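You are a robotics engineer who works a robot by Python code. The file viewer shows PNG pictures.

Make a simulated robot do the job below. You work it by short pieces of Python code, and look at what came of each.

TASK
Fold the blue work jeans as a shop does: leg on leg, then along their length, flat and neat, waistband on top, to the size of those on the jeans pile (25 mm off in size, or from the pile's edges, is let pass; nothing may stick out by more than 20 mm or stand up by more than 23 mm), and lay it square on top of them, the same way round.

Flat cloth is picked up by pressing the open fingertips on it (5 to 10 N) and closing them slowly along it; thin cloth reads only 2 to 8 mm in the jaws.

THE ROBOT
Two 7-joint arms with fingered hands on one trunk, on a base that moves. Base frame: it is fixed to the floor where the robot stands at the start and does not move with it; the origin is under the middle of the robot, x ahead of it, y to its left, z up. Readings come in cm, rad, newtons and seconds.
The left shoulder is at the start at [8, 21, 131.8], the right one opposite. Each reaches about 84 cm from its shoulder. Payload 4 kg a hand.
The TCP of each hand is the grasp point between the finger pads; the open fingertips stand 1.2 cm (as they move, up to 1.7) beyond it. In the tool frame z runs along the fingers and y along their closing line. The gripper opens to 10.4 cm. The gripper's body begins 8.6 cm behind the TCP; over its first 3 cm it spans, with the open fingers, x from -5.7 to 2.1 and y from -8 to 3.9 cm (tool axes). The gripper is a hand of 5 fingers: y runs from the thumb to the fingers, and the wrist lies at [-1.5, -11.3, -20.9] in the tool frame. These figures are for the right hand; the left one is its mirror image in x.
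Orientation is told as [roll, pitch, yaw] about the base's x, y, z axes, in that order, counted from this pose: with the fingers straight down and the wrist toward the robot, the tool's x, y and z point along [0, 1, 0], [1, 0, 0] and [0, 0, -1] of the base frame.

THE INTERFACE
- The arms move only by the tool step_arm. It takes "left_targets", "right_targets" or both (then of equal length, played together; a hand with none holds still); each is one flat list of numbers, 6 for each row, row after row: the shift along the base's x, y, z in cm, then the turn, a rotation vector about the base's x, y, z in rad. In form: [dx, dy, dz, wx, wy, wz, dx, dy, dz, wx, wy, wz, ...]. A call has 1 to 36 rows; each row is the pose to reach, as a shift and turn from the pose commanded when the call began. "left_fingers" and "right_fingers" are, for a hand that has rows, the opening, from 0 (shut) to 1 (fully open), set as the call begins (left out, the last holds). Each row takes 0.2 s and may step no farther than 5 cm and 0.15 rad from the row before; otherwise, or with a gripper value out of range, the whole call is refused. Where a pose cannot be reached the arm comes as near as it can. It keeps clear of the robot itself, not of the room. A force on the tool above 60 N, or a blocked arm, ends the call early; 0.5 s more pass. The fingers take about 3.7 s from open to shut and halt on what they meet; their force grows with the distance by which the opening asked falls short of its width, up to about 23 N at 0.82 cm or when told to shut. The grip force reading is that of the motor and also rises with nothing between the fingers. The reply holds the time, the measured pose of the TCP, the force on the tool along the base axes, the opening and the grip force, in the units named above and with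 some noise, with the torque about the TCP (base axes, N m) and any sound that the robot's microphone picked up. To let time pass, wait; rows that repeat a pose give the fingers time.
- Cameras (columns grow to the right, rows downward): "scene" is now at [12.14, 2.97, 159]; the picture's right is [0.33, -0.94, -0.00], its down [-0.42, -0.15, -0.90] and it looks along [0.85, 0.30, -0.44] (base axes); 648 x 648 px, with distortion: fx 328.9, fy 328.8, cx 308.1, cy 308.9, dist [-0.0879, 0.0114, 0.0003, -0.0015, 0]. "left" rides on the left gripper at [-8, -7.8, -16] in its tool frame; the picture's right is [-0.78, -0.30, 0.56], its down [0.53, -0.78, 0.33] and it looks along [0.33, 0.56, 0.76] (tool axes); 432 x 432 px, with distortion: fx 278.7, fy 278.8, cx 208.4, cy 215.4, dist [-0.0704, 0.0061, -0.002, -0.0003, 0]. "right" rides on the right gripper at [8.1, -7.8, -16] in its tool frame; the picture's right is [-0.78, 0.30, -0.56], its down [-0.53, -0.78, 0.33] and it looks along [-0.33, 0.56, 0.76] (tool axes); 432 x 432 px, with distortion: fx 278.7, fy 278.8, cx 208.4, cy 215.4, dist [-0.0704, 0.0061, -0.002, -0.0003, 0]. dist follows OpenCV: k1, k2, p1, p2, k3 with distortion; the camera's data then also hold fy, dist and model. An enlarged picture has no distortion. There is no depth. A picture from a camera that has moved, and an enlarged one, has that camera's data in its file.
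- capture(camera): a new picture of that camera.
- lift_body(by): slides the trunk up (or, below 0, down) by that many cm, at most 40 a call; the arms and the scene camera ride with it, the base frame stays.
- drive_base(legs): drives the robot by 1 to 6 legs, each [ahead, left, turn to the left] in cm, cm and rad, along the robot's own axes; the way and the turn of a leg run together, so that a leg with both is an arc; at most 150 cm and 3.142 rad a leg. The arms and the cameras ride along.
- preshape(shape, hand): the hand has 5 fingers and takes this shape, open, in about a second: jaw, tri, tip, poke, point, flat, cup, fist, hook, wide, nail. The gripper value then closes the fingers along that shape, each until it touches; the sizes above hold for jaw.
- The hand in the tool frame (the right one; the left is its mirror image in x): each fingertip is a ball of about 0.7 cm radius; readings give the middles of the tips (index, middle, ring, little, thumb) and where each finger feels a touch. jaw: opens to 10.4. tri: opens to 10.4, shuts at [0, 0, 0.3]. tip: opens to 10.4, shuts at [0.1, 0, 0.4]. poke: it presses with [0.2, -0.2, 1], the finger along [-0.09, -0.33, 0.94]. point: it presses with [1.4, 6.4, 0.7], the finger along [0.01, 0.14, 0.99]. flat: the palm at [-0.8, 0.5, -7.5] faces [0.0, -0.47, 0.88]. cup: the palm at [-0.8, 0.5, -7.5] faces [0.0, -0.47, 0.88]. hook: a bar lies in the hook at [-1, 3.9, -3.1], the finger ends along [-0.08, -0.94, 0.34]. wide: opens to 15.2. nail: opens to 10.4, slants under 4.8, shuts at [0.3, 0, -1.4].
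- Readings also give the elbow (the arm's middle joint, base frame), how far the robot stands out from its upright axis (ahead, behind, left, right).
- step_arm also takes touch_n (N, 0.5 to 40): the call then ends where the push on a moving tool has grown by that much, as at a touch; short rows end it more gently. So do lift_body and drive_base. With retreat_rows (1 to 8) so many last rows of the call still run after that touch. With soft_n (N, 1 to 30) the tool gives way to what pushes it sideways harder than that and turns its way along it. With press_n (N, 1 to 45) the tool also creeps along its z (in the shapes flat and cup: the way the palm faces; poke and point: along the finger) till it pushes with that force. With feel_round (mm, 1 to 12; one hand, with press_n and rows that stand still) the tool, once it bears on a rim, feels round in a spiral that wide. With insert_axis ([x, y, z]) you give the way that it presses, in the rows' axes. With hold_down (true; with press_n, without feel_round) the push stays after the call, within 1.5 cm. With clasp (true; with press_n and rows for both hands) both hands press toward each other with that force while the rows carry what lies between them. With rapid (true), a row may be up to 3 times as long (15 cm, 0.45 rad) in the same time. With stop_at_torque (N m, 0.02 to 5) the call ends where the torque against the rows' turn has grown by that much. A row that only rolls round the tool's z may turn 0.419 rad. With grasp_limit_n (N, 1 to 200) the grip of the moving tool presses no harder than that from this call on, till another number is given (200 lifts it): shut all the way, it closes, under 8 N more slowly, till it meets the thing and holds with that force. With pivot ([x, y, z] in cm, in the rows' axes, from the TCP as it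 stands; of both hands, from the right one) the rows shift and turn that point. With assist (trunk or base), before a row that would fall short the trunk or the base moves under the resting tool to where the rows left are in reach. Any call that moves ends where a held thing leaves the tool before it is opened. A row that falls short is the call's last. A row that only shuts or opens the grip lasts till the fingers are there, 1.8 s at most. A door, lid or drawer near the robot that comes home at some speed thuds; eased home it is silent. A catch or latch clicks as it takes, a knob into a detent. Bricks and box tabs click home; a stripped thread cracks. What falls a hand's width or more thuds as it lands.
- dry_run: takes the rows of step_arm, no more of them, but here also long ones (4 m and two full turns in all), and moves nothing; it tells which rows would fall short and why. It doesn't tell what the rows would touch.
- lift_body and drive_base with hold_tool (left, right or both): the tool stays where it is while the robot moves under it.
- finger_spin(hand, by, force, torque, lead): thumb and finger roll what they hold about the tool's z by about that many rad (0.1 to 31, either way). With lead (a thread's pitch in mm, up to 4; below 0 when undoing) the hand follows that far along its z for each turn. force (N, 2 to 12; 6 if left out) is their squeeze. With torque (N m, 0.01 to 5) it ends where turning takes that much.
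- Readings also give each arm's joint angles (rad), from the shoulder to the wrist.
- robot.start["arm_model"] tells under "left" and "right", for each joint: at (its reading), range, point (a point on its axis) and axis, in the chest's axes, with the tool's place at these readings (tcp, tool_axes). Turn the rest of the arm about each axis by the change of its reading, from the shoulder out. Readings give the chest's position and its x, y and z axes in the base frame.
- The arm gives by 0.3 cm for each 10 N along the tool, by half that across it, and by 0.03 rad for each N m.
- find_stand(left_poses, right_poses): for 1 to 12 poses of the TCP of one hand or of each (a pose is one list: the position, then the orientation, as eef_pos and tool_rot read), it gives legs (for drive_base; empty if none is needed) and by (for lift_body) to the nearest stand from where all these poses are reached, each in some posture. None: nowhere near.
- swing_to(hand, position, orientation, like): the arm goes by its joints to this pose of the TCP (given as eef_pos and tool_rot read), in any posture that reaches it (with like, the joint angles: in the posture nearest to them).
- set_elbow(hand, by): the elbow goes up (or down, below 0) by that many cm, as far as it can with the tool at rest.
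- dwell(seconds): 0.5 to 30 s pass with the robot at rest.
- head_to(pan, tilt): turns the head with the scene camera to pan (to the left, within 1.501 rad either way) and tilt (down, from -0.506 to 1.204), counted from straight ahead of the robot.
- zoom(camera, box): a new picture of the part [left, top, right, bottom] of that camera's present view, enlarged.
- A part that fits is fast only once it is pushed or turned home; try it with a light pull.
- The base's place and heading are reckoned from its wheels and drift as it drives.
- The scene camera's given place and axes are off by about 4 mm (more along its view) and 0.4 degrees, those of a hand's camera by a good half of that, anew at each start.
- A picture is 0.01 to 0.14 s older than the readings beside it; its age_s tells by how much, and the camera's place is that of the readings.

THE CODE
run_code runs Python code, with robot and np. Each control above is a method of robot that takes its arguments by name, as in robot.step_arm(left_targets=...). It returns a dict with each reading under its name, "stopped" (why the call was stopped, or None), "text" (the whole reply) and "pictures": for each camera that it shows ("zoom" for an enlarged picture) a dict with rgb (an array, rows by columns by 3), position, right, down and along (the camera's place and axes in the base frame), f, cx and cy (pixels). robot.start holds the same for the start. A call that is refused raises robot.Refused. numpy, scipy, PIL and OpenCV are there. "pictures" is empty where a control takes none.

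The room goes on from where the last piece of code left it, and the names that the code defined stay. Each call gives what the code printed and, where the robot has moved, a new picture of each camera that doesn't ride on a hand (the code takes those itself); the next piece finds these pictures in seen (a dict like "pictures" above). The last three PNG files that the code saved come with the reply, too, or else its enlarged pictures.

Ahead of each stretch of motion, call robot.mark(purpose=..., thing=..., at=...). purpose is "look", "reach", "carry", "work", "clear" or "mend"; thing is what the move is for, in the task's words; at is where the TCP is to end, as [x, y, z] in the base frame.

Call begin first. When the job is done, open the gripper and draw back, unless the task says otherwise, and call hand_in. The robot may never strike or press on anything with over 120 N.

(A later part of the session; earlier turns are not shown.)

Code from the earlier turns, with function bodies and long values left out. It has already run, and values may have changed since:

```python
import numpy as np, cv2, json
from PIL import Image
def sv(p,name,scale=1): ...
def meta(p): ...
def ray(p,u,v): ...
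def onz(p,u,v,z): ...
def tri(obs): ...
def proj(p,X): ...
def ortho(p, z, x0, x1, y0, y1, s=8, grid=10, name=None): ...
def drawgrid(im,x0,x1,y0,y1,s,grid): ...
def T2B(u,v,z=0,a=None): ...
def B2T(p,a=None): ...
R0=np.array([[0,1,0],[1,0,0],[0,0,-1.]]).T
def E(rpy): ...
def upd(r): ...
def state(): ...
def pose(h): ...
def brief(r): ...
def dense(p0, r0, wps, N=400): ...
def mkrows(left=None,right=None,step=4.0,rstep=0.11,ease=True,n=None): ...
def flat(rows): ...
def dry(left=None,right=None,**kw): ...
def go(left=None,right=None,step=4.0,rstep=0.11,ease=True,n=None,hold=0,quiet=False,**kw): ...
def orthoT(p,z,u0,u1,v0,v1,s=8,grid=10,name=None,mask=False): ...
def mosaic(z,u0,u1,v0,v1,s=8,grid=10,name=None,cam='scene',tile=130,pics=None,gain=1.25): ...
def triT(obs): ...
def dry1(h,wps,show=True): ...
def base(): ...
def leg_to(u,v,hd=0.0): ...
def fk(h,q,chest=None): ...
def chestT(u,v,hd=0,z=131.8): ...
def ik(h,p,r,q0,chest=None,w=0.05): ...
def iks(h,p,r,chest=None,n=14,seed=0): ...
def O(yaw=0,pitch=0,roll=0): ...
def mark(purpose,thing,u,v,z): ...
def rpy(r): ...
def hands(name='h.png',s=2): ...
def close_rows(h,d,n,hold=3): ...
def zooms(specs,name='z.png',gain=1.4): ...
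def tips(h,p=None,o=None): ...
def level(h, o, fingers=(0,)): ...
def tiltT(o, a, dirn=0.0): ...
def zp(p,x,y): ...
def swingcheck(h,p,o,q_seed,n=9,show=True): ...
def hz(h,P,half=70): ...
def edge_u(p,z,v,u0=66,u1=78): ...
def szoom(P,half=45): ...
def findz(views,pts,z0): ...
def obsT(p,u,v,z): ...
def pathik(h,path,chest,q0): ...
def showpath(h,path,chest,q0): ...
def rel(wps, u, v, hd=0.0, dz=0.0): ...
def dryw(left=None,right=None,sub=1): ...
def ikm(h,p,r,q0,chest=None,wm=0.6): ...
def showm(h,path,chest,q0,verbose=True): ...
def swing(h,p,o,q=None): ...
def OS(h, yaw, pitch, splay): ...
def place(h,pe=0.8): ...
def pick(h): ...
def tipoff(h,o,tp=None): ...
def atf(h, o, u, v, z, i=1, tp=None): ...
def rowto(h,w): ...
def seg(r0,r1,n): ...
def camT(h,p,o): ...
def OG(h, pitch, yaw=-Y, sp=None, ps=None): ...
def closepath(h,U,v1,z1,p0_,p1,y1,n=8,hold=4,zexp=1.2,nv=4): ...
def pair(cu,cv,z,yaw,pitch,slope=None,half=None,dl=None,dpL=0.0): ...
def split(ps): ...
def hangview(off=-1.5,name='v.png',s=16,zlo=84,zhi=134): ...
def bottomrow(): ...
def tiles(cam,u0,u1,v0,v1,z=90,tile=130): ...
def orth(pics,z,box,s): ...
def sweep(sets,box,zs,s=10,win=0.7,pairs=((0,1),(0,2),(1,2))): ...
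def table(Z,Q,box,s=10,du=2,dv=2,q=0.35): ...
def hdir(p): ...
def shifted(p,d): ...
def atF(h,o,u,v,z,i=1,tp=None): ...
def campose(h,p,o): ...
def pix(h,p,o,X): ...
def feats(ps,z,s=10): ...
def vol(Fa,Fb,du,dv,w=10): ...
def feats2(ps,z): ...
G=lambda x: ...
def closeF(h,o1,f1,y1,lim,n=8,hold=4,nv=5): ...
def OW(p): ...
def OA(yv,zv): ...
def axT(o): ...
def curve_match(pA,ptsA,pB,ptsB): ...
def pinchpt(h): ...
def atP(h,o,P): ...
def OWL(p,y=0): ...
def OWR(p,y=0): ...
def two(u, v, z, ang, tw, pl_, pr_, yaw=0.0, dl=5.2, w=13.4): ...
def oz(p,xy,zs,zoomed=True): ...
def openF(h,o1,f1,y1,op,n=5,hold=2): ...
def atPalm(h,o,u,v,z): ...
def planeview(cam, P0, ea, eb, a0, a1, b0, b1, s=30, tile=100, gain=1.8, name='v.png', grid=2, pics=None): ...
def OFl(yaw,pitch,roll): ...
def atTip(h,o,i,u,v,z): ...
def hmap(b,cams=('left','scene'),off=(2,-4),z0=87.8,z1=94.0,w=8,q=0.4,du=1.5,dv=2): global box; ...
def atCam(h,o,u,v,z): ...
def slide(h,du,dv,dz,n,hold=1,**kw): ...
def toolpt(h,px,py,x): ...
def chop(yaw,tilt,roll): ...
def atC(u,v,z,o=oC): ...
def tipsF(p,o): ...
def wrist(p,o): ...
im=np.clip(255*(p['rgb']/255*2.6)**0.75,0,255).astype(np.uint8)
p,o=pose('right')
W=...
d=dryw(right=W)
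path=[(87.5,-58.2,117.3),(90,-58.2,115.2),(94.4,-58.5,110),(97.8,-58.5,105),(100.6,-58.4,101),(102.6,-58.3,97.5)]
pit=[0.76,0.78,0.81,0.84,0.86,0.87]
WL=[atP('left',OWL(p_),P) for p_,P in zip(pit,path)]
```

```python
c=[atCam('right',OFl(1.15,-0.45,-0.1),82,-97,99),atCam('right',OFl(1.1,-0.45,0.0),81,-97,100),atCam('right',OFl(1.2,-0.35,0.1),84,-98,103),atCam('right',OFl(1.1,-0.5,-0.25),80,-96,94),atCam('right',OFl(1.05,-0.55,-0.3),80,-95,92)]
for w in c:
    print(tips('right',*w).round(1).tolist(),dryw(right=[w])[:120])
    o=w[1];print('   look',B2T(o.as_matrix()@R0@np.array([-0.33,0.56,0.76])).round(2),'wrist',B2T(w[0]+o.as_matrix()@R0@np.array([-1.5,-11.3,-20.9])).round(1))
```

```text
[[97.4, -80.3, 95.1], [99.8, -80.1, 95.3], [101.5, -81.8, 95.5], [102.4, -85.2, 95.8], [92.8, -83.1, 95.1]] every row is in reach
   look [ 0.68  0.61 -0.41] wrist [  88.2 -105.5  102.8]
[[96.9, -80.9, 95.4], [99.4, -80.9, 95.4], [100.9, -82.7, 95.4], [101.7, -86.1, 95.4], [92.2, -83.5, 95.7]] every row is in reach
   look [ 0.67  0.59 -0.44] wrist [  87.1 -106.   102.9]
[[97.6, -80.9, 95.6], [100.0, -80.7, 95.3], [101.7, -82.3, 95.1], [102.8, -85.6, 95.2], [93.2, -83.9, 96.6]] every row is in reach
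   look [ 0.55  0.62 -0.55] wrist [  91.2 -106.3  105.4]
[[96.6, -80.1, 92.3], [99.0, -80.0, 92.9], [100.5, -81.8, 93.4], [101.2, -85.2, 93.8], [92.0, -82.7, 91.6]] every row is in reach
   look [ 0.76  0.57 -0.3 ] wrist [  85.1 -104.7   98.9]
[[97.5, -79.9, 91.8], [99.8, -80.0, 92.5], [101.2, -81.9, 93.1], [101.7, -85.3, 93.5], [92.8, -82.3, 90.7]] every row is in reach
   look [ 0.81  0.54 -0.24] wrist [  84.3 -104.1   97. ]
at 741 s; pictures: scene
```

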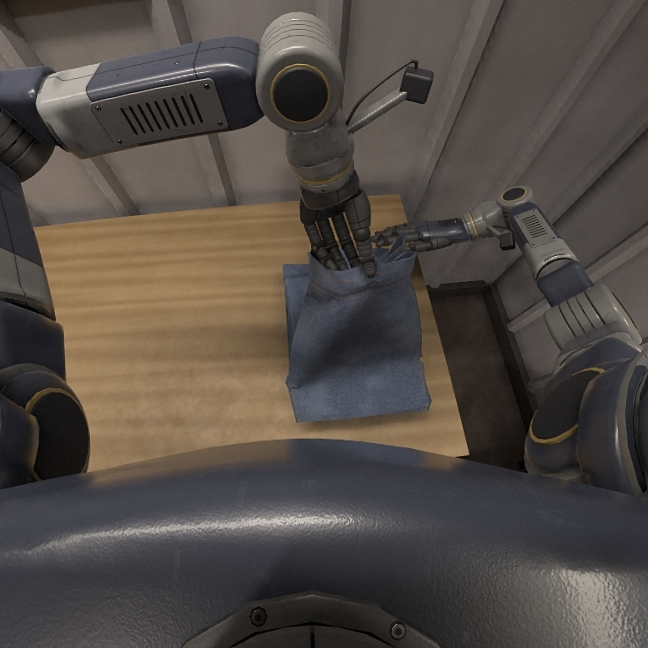

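```python
wR=atCam('right',OFl(1.12,-0.5,-0.25),80.5,-96,94)
W=[atPalm('right',OFl(1.25,-0.4,0.15),100,-86,98.5),wR]
d=dryw(right=W);print(d)
if 'every row' in d:
    mark('clear','blue work jeans',*B2T(wR[0]))
    r=go(right=W,step=3.0,rstep=0.11)
    mark('work','blue work jeans (lay the waist over the legs)',*B2T(atP('left',OWL(0.87),(105,-58.2,92))[0]))
    r=go(left=WL[:5],step=2.2,rstep=0.1,hold=1)
    print(pinchpt('left'))
    mosaic(89,62,114,-82,-38,s=18,grid=5,name='m.png');hands()
```

```text
every row is in reach
t 743.3 stopped: None
  left T [ 85.67 -58.28 119.06] rot [-0.307, 0.757, -0.086] F [1.8, -0.6, -1.9] open 0.0 grip 10.6 elb [ 94. -20. 138.]
  right T [ 96.13 -87.51  85.89] rot [-0.283, -0.482, 1.136] F [-0.7, -1.2, 1.5] open 9.61 grip 0.1 elb [ 64. -88. 112.]
  | right joints allow a turn about the tool's z of: [2.618, -0.873]
t 746.3 stopped: None
  left T [101.29 -58.34 100.96] rot [-0.3, 0.86, -0.084] F [0.4, -1.2, -1.0] open 0.0 grip 11.2 elb [ 93. -25. 127.]
  right T [ 96.15 -87.5   85.9 ] rot [-0.281, -0.48, 1.136] F [-0.2, -1.3, 1.5] open 9.61 grip 0.1 elb [ 63. -89. 112.]
  | left joints allow a turn about the tool's z of: [1.745, -0.873]
[100.56589579 -58.35836749 101.07799108]
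at 747 s; pictures: scene, m.png, h.png
```

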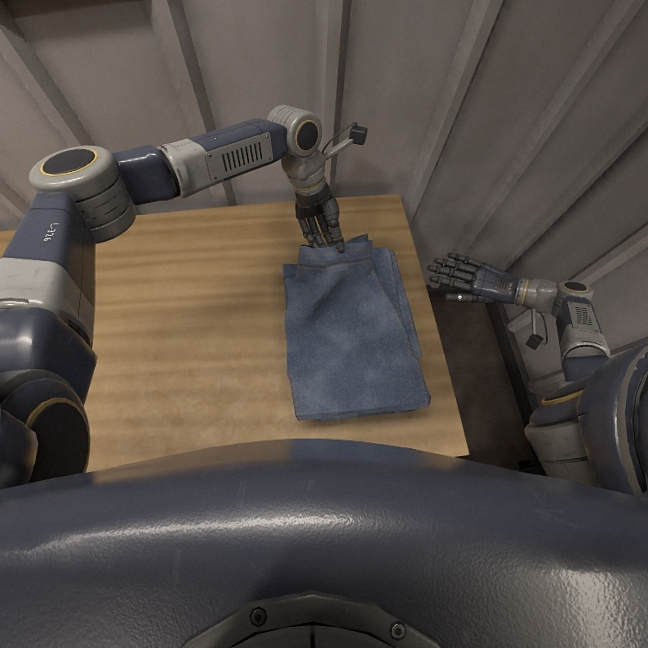

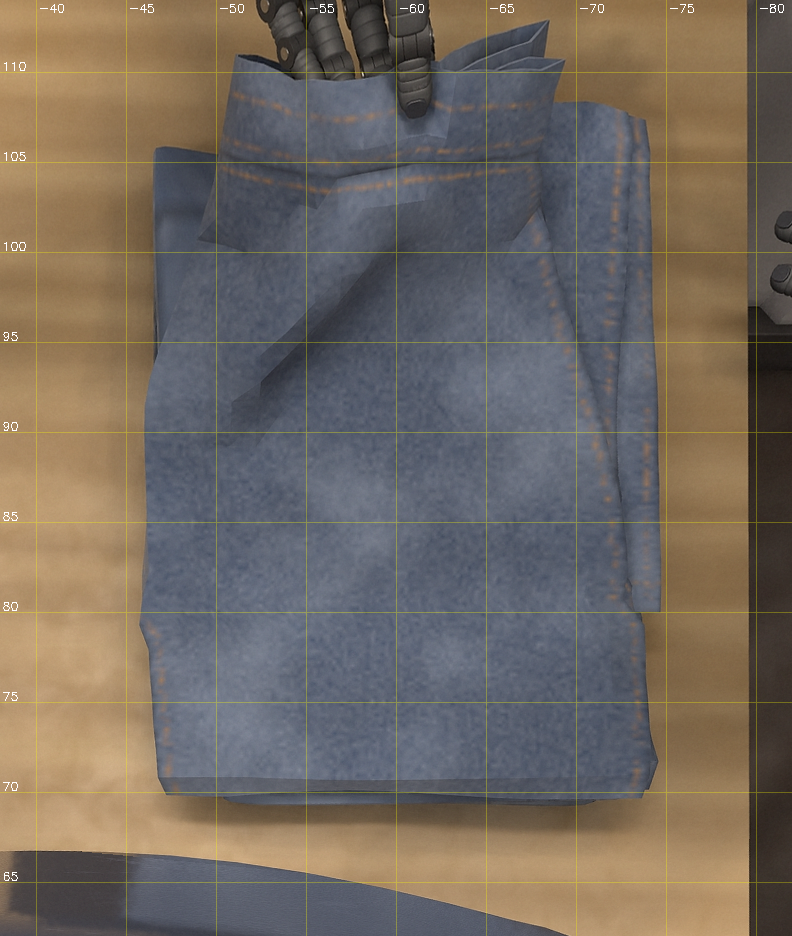

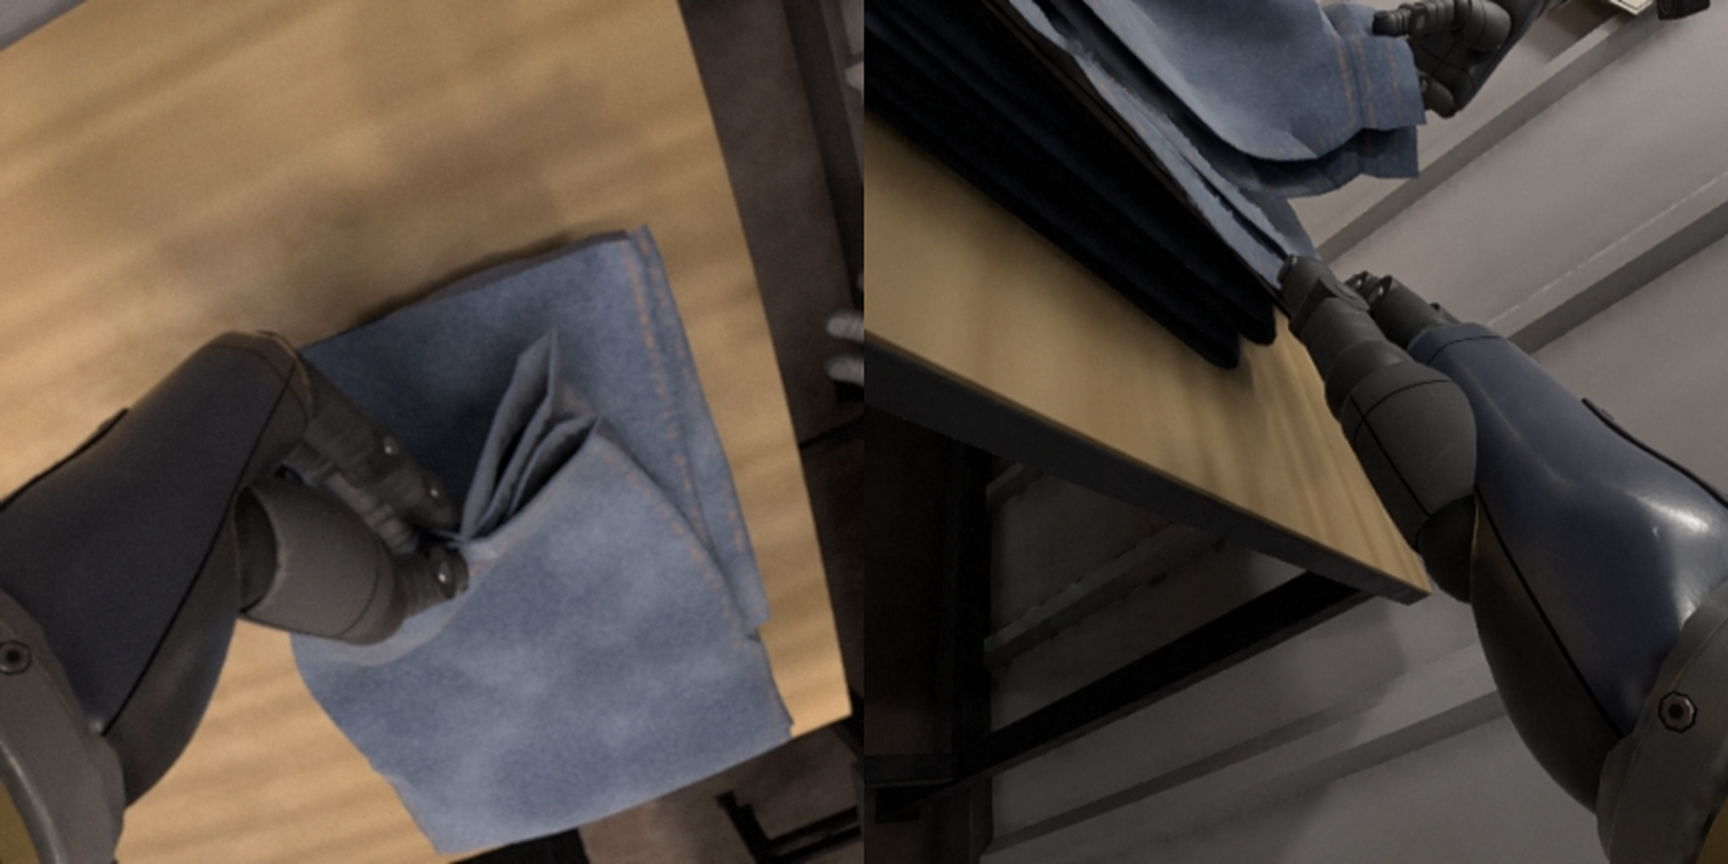

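```python
W=[atP('left',OWL(0.87),(102.7,-58.5,97.5)),atP('left',OWL(0.87),(104.2,-58.6,94.3))]
wf=atP('left',OWL(0.86),(105.3,-58.6,92.3))
print(tips('left',*wf).round(1));d=dryw(left=W+[wf]);print(d)
if 'every row' in d:
    r=go(left=W,step=1.5,rstep=0.1,hold=1)
    print(pinchpt('left'))
    mosaic(89.5,62,114,-82,-38,s=18,grid=5,name='m.png');hands()
```

```text
[[106.  -59.3  91.9]
 [105.5 -57.8  91.5]
 [105.3 -56.   91.6]
 [105.9 -54.2  92.1]
 [104.7 -58.7  93.1]]
every row is in reach
t 748.4 stopped: None
  left T [104.87 -58.62  94.21] rot [-0.297, 0.871, -0.073] F [2.1, -1.2, 1.7] open 0.0 grip 11.4 elb [ 93. -29. 124.]
  right T [ 96.15 -87.49  85.9 ] rot [-0.281, -0.482, 1.136] F [-0.1, -1.1, 1.5] open 9.61 grip 0.1 elb [ 63. -89. 112.]
  | left joints allow a turn about the tool's z of: [1.222, -0.349]
[104.1496184  -58.64327407  94.33592659]
at 748 s; pictures: scene, m.png, h.png
```

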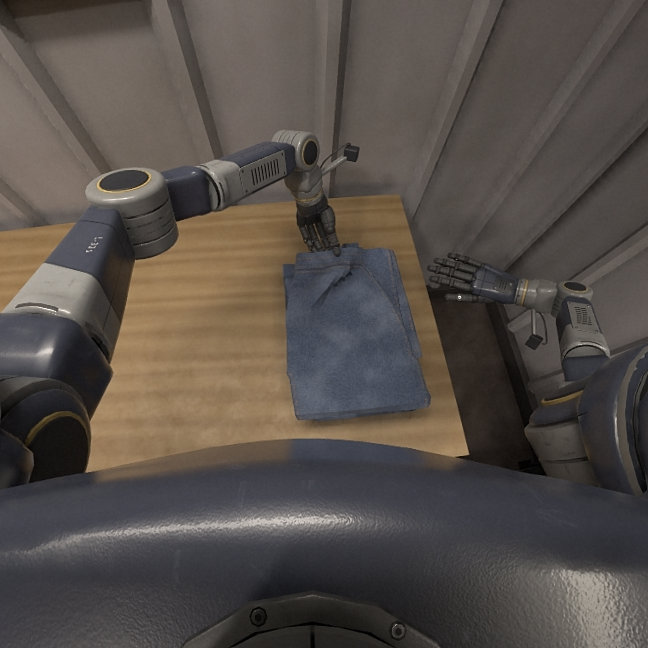

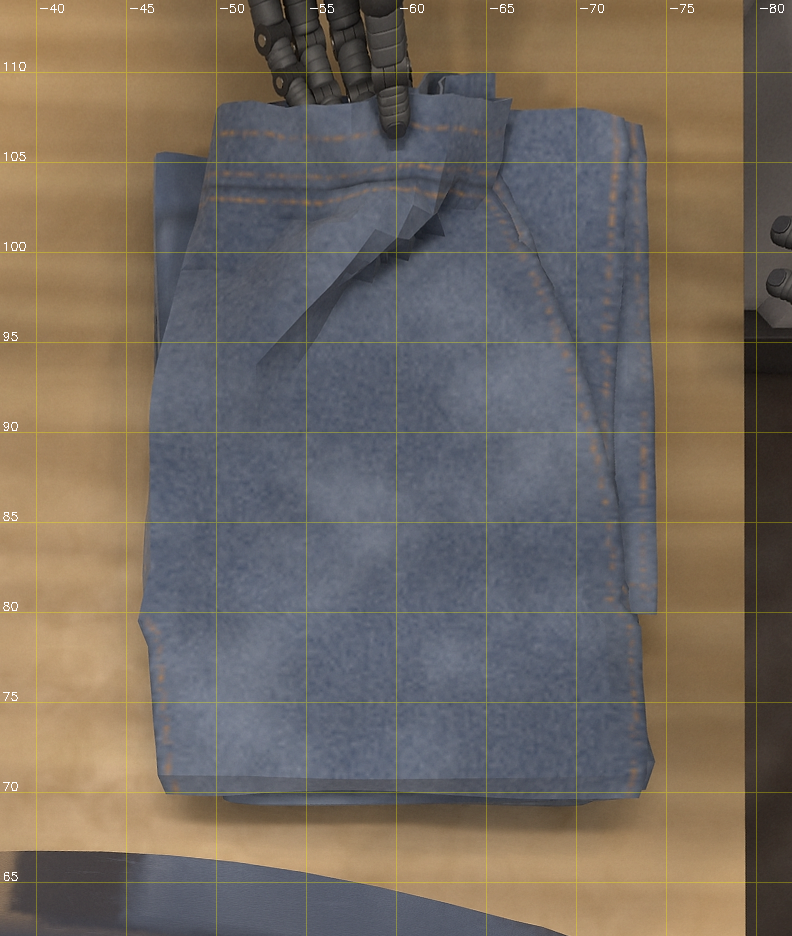

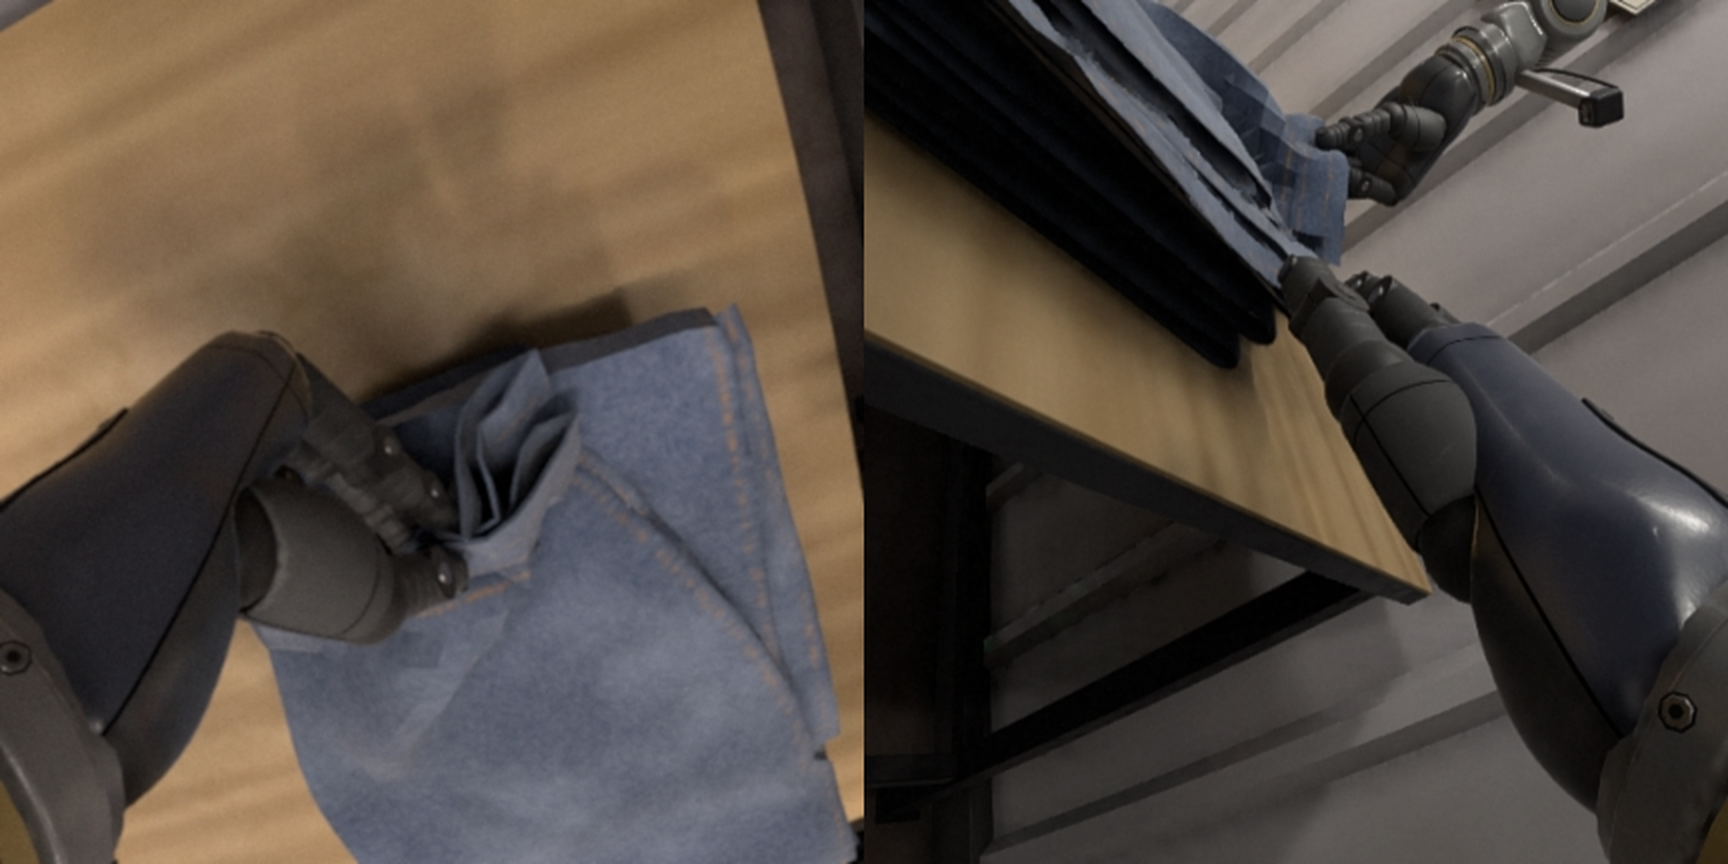

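```python
def zz(cam,box,name,gain=1.6,size=900):
    p=robot.zoom(camera=cam,box=box)['pictures']['zoom']
    im=np.clip(255*(p['rgb']/255*gain)**0.8,0,255).astype(np.uint8);Image.fromarray(im).resize((size,size),Image.LANCZOS).save(name);return p
pl=zz('left',[190,150,350,310],'a.png',1.4)
pr=zz('right',[130,0,280,150],'b.png',1.7)
ps=zz('scene',[285,220,395,330],'c.png',1.6)
```

```text
at 748 s; pictures: a.png, b.png, c.png
```

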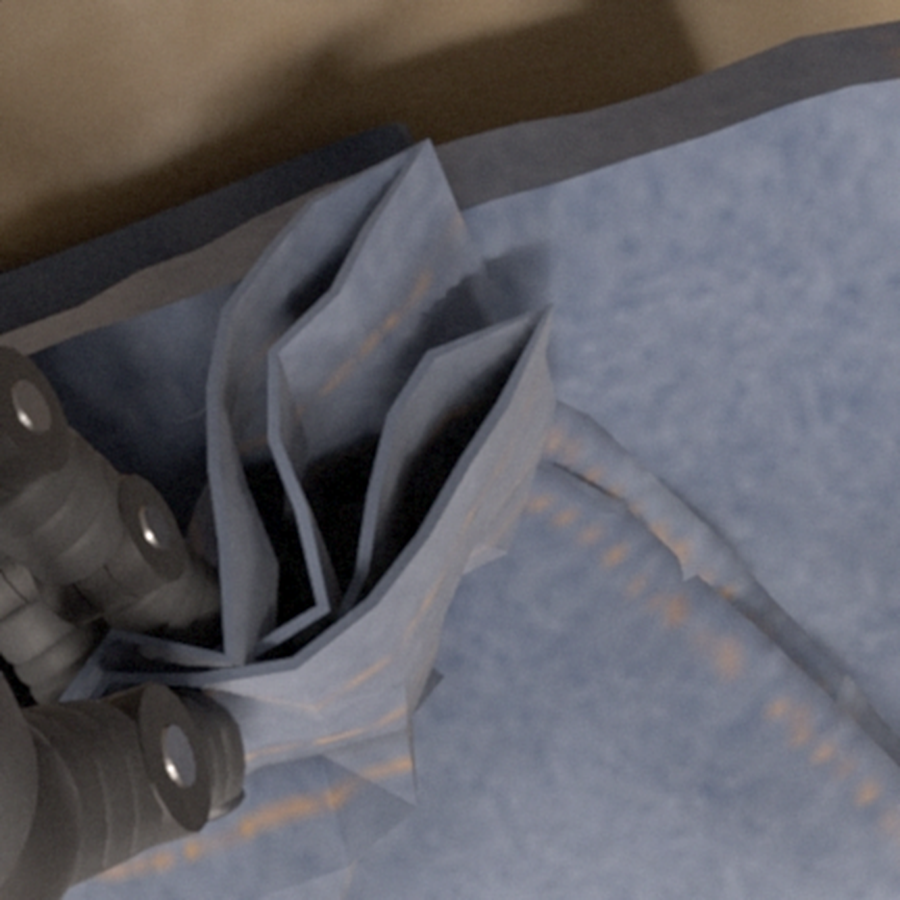

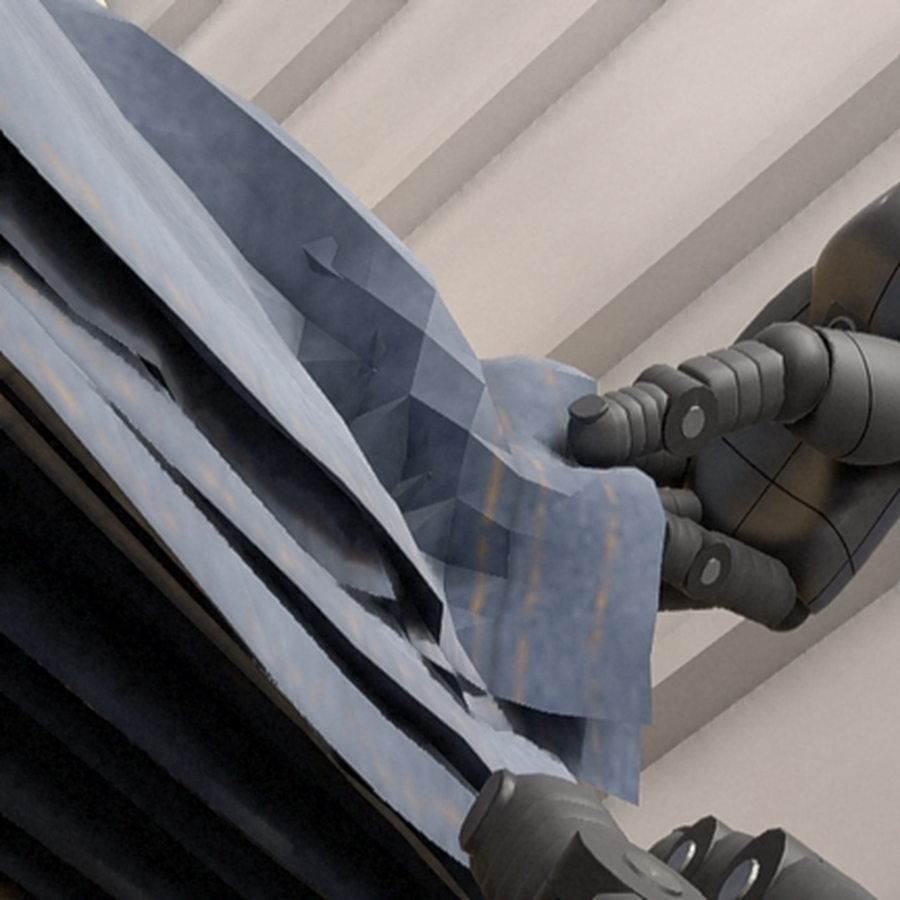

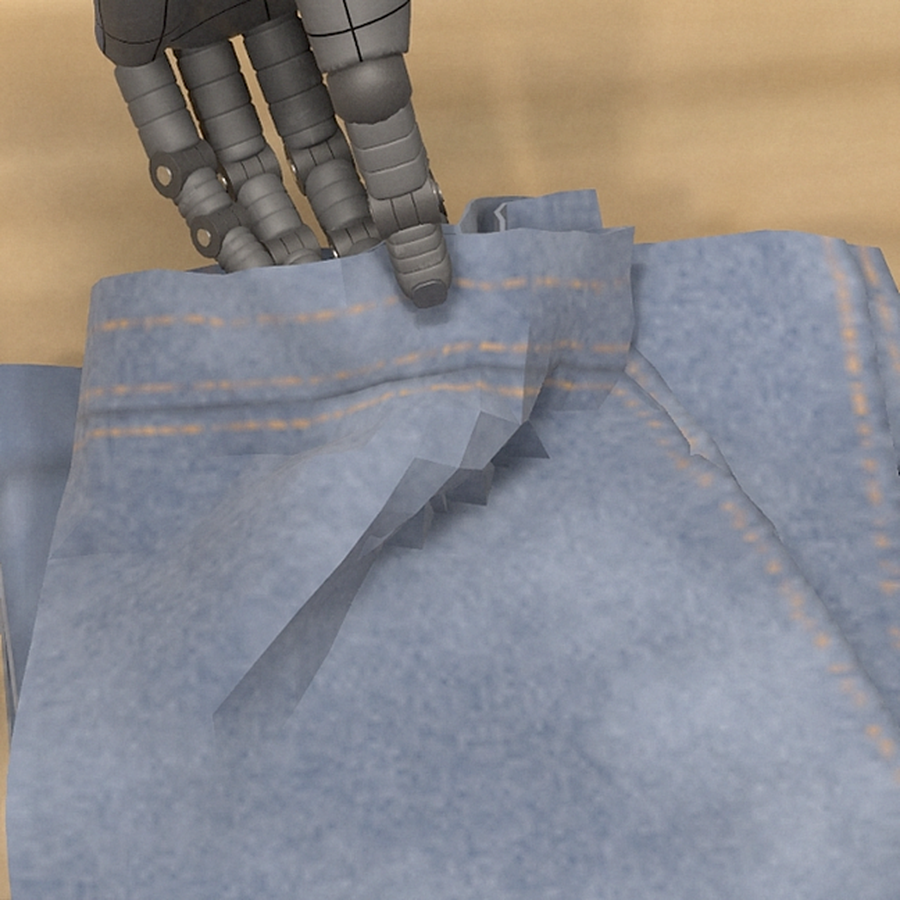

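```python
W=[atP('left',OWL(0.86),(105.0,-57.9,93.5)),atP('left',OWL(0.85),(105.6,-57.3,92.6)),atP('left',OWL(0.84),(106.0,-57.0,91.9))]
print(tips('left',*W[-1]).round(1));d=dryw(left=W);print(d)
if 'every row' in d:
    r=go(left=W,step=0.7,rstep=0.1,hold=1)
    print(pinchpt('left'))
    mosaic(90,62,114,-82,-38,s=18,grid=5,name='m.png')
    pl=zz('left',[150,120,390,360],'a.png',1.4)
    pr=zz('right',[130,0,280,150],'b.png',1.7)
```

```text
[[106.8 -57.7  91.5]
 [106.2 -56.2  91.1]
 [106.  -54.4  91.2]
 [106.6 -52.6  91.7]
 [105.4 -57.1  92.7]]
every row is in reach
t 750.2 stopped: None
  left T [106.7  -57.01  91.9 ] rot [-0.307, 0.843, -0.086] F [0.7, -1.7, 1.3] open 0.0 grip 10.8 elb [ 92. -30. 123.]
  right T [ 96.14 -87.5   85.91] rot [-0.281, -0.482, 1.136] F [-0.1, -1.3, 1.4] open 9.61 grip 0.1 elb [ 63. -89. 112.]
  | left joints allow a turn about the tool's z of: [1.047, -0.349]
[105.98047274 -57.02759566  92.00570263]
at 750 s; pictures: scene, m.png, a.png, b.png
```

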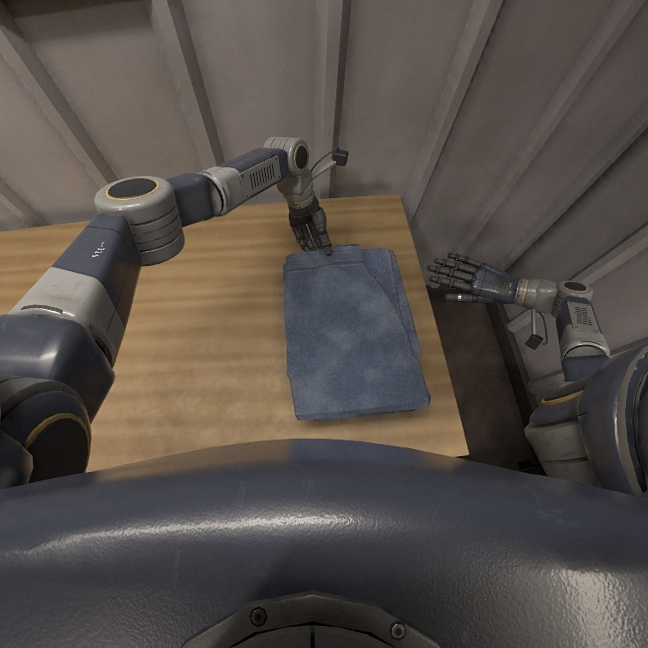

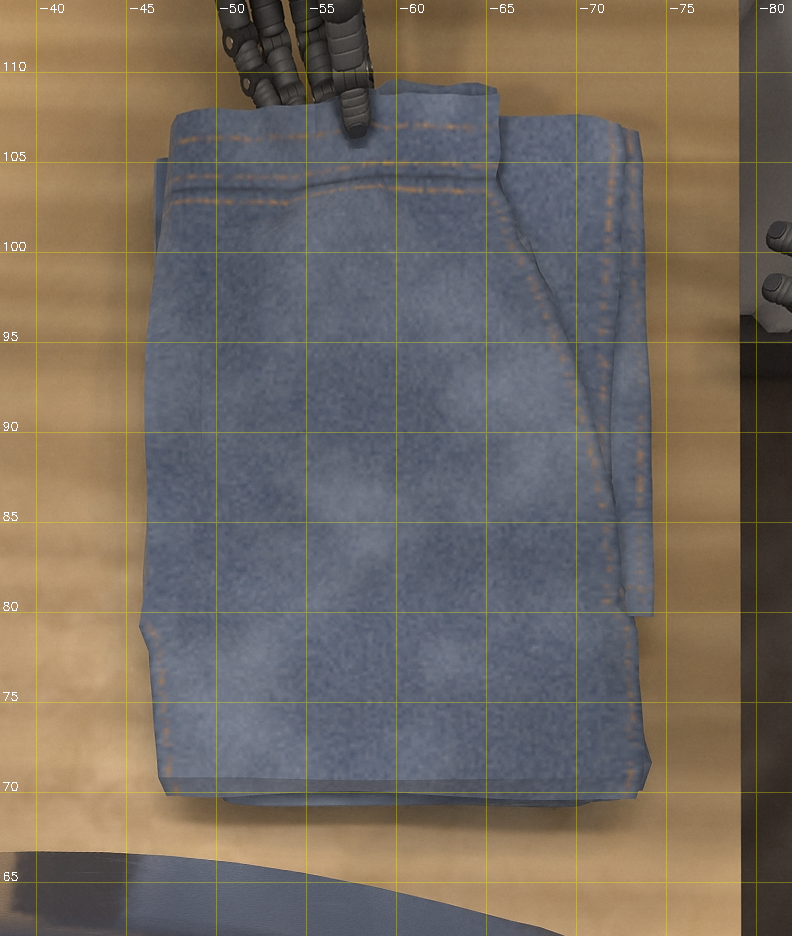

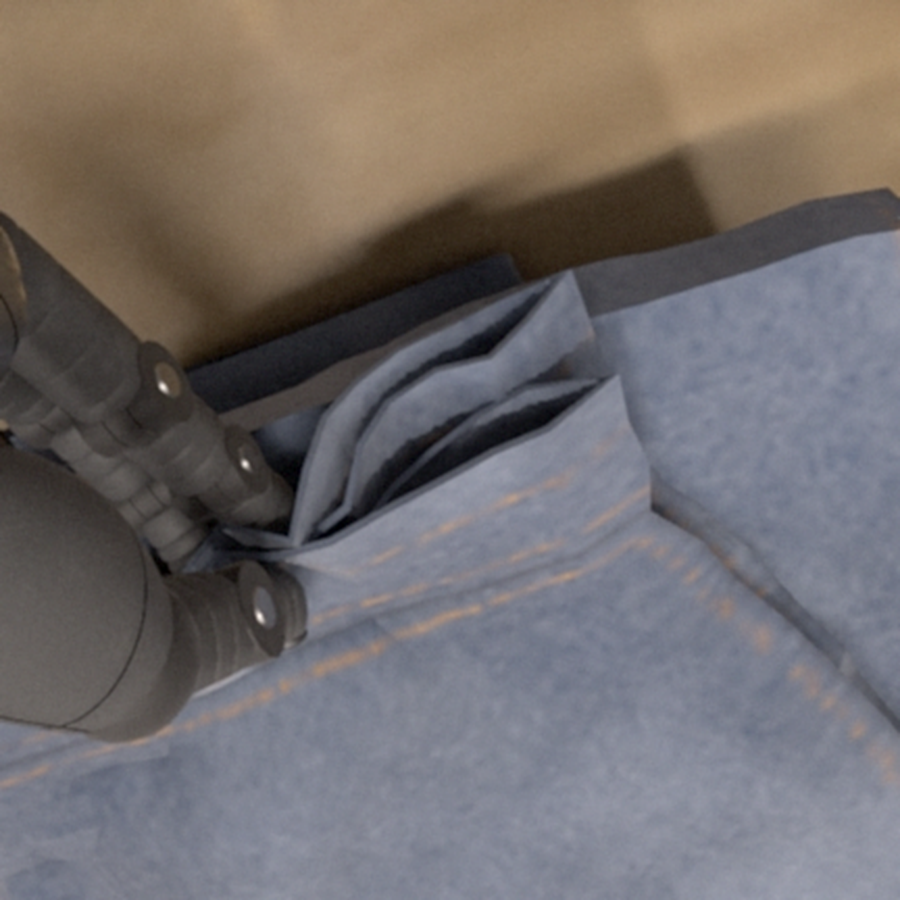

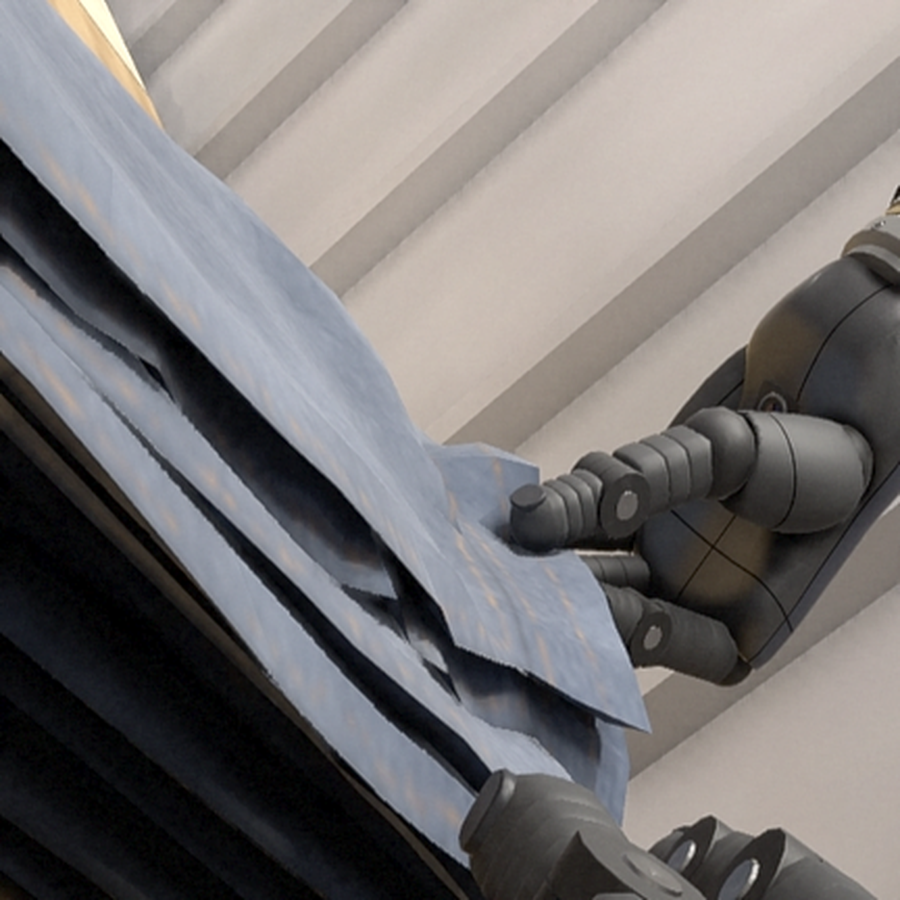

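```python
Z,Cc=hmap((88,109,-70,-46),cams=('left','scene'),off=(2,-4),z0=87.8,z1=95,du=1.5,dv=2)
_=planeview('right',(0,-58,0),(1,0,0),(0,0,1),86,114,84,98,s=36,name='v.png',grid=1)
_=mosaic(90,94,114,-78,-44,s=28,grid=2,name='m.png',cam='left',tile=110,gain=1.4)
```

```text
  u\v   -48   -50   -52   -54   -56   -58   -60   -62   -64   -66   -68
  107     .     .     .     .     .     .  93.0  92.8     .  88.1     .
  106     .     .     .     .     .  93.1  93.1  92.8  92.7  91.5  90.3
  104     .  91.4     .     .  93.9  91.2     .     .  91.1  90.3  92.1
  102     .  92.7  91.6  91.8  90.7  91.2  91.1  91.2  91.0  90.5  89.7
  101     .  92.7  90.6  90.8  91.4  91.2  90.7  90.6  90.7  90.2  89.6
  100     .  88.2  90.6  91.5  91.5     .  90.7  90.6  90.7  90.5  89.8
   98     .     .     .  91.4  90.5  90.6  90.6  90.6  90.6  90.7  90.5
   96  89.1     .     .  92.7  90.9  90.6  90.6  90.5  90.6  90.7  90.5
   95  91.8     .  90.3     .  91.6  90.5  90.5  90.4  90.4  90.7  90.6
   94     .     .     .  93.4     .  90.4  90.3  90.2  90.3  90.4  90.6
   92     .     .     .     .     .  90.3  90.2  90.1  90.1  90.2  90.6
   90     .     .     .     .  90.2  90.2  90.2  90.1  90.2  90.2  90.5
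at 750 s; pictures: v.png, m.png
```

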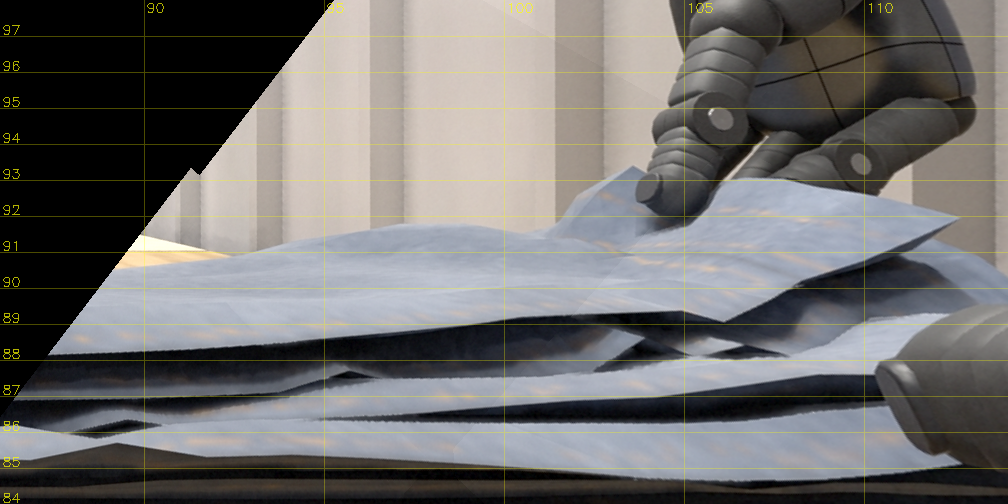

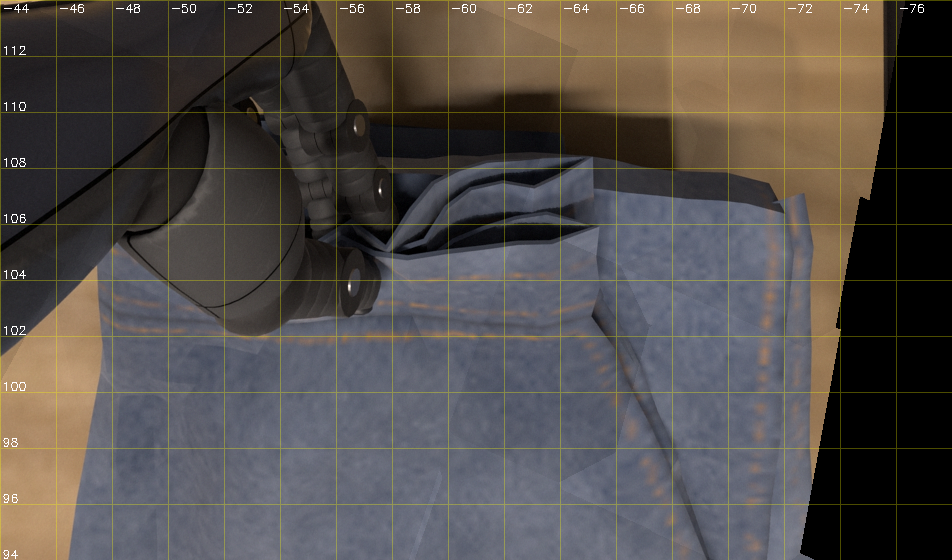

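```python
print(camT('left') if True else '')
print(camT('right'));print(camT('scene'))
pl=zz('left',[250,140,390,280],'a.png',1.5,700)
pr=zz('right',[170,80,270,180],'b.png',2.2,700)
ps=zz('scene',[330,225,400,295],'c.png',1.6,700)
```

```text
Traceback (most recent call last):
  File "code320", line 1, in <module>
    print(camT('left') if True else '')
          ~~~~^^^^^^^^
TypeError: camT() missing 2 required positional arguments: 'p' and 'o'
at 750 s; pictures: none, as the robot has not moved
```

```python
pl=zz('left',[250,140,390,280],'a.png',1.5,700)
pr=zz('right',[170,80,270,180],'b.png',2.2,700)
ps=zz('scene',[330,225,400,295],'c.png',1.6,700)
for p in (pl,pr,ps): print(B2T(p['position']).round(1))
```

```text
[114.7 -59.6 109.5]
[ 80.4 -96.   93.9]
[ 63.8 -48.7 156.4]
at 750 s; pictures: a.png, b.png, c.png
```

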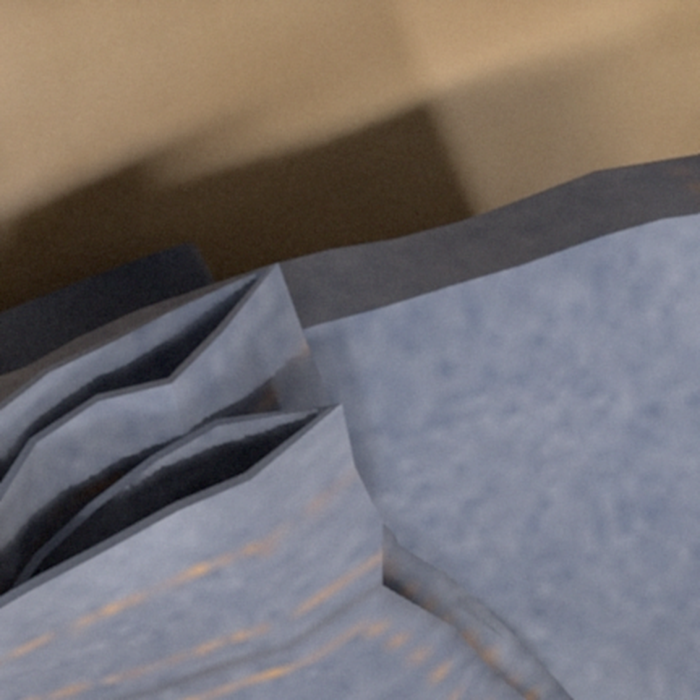

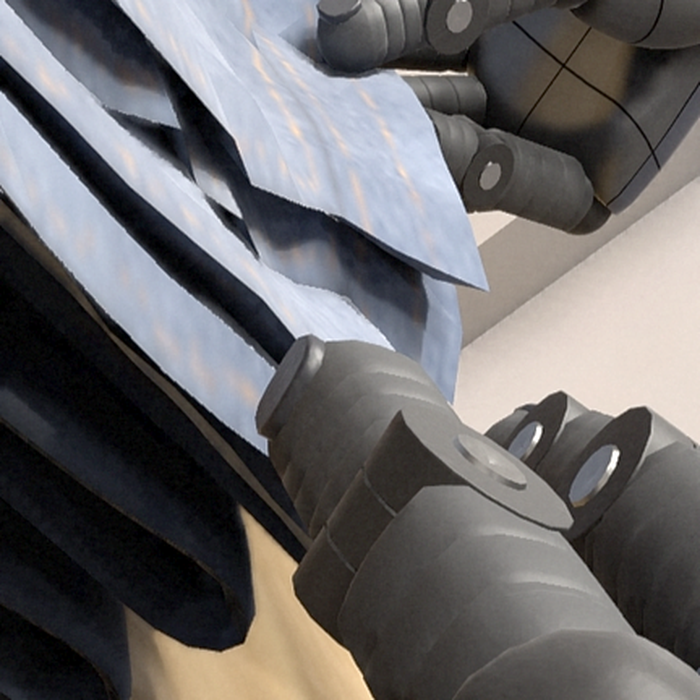

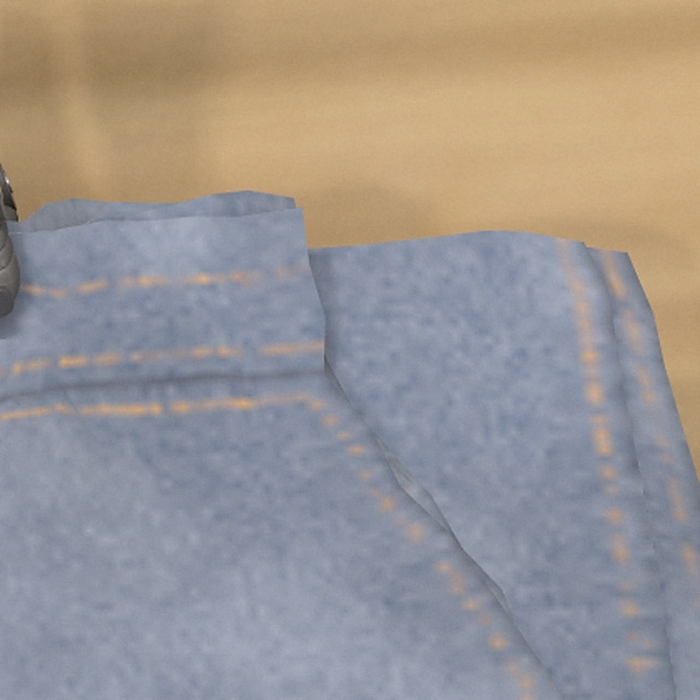

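```python
print('upper',triT([zp(pl,340,405),zp(pr,488,290)]),triT([zp(pl,340,405),zp(ps,302,208)]))
print('base',triT([zp(pl,384,585),zp(pr,252,185)]),triT([zp(pl,384,585),zp(ps,325,362)]))
print('lower',triT([zp(pl,277,265),zp(ps,293,197)]))
def rayz(p,x,y,z):
    k=p['rgb'].shape[0]/700;d=np.array(p['along'])+np.array(p['right'])*(x*k-p['cx'])/p['f']+np.array(p['down'])*(y*k-p['cy'])/p['f'];c=np.array(p['position']);return B2T(c+d*(z-c[2])/d[2]).round(2)
def rayv(p,x,y,v):
    k=p['rgb'].shape[0]/700;d=B2T(np.array(p['along'])+np.array(p['right'])*(x*k-p['cx'])/p['f']+np.array(p['down'])*(y*k-p['cy'])/p['f']);c=B2T(np.array(p['position']));return (c+d*(v-c[1])/d[1]).round(2)
for z in (83,85,86,87): print('pile corner',rayz(pl,190,245,z))
for z in (89.5,90,90.5): print('lower',rayz(pl,277,265,z))
for z in (88,88.7,89.5): print('nose',rayz(pl,300,260,z),rayz(pl,600,172,z))
for v in (-73,-74,-74.5): print('pile nose',rayv(pr,255,610,v),rayv(pr,245,510,v))
```

```text
upper (array([106.93, -64.71,  92.29]), [0.01, 0.01]) (array([106.98, -64.91,  92.5 ]), [0.25, 0.25])
base (array([102.03, -64.97,  89.75]), [0.52, 0.52]) (array([103.45, -65.05,  91.3 ]), [0.26, 0.26])
lower (array([108.57, -65.22,  90.66]), [0.24, 0.24])
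pile corner [107.19 -65.64  83.  ]
pile corner [107.76 -65.19  85.  ]
pile corner [108.04 -64.96  86.  ]
pile corner [108.33 -64.73  87.  ]
lower [108.2 -65.3  89.5]
lower [108.37 -65.16  90.  ]
lower [108.53 -65.01  90.5 ]
nose [107.64 -66.1   88.  ] [107.07 -71.08  88.  ]
nose [107.87 -65.89  88.7 ] [107.31 -70.71  88.7 ]
nose [108.14 -65.65  89.5 ] [107.6  -70.28  89.5 ]
pile nose [102.5  -73.    86.63] [100.58 -73.    87.72]
pile nose [101.54 -74.    86.94] [ 99.71 -74.    87.99]
pile nose [101.06 -74.5   87.1 ] [ 99.27 -74.5   88.12]
at 750 s; pictures: none, as the robot has not moved
```

```python
t=tips('left')[1];print(t)
mark('clear','blue work jeans (waistband)',110.5,-57,92)
r=openF('left',OWL(0.81,-0.02),(t[0]+0.4,t[1],90.7),1.75,0.22)
mosaic(90,62,114,-82,-38,s=18,grid=5,name='m.png')
pl=zz('left',[150,120,390,360],'a.png',1.4)
pr=zz('right',[130,0,280,150],'b.png',1.7)
```

```text
[106.2626885  -56.17043958  91.08339562]
t 751.6 stopped: None
  left T [105.98 -57.09  92.46] rot [-0.295, 0.804, -0.098] F [1.3, -0.9, -1.2] open 2.27 grip 0.1 elb [ 92. -28. 124.]
  right T [ 96.14 -87.5   85.91] rot [-0.281, -0.482, 1.136] F [0.0, -1.3, 1.5] open 9.61 grip 0.0 elb [ 63. -89. 112.]
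  | left joints allow a turn about the tool's z of: [1.047, -0.524]
[[107.15 -57.74  90.94]
 [106.7  -56.12  90.65]
 [106.74 -54.48  90.63]
 [107.34 -52.58  90.84]
 [104.44 -57.21  93.63]]
at 752 s; pictures: scene, m.png, a.png, b.png
```

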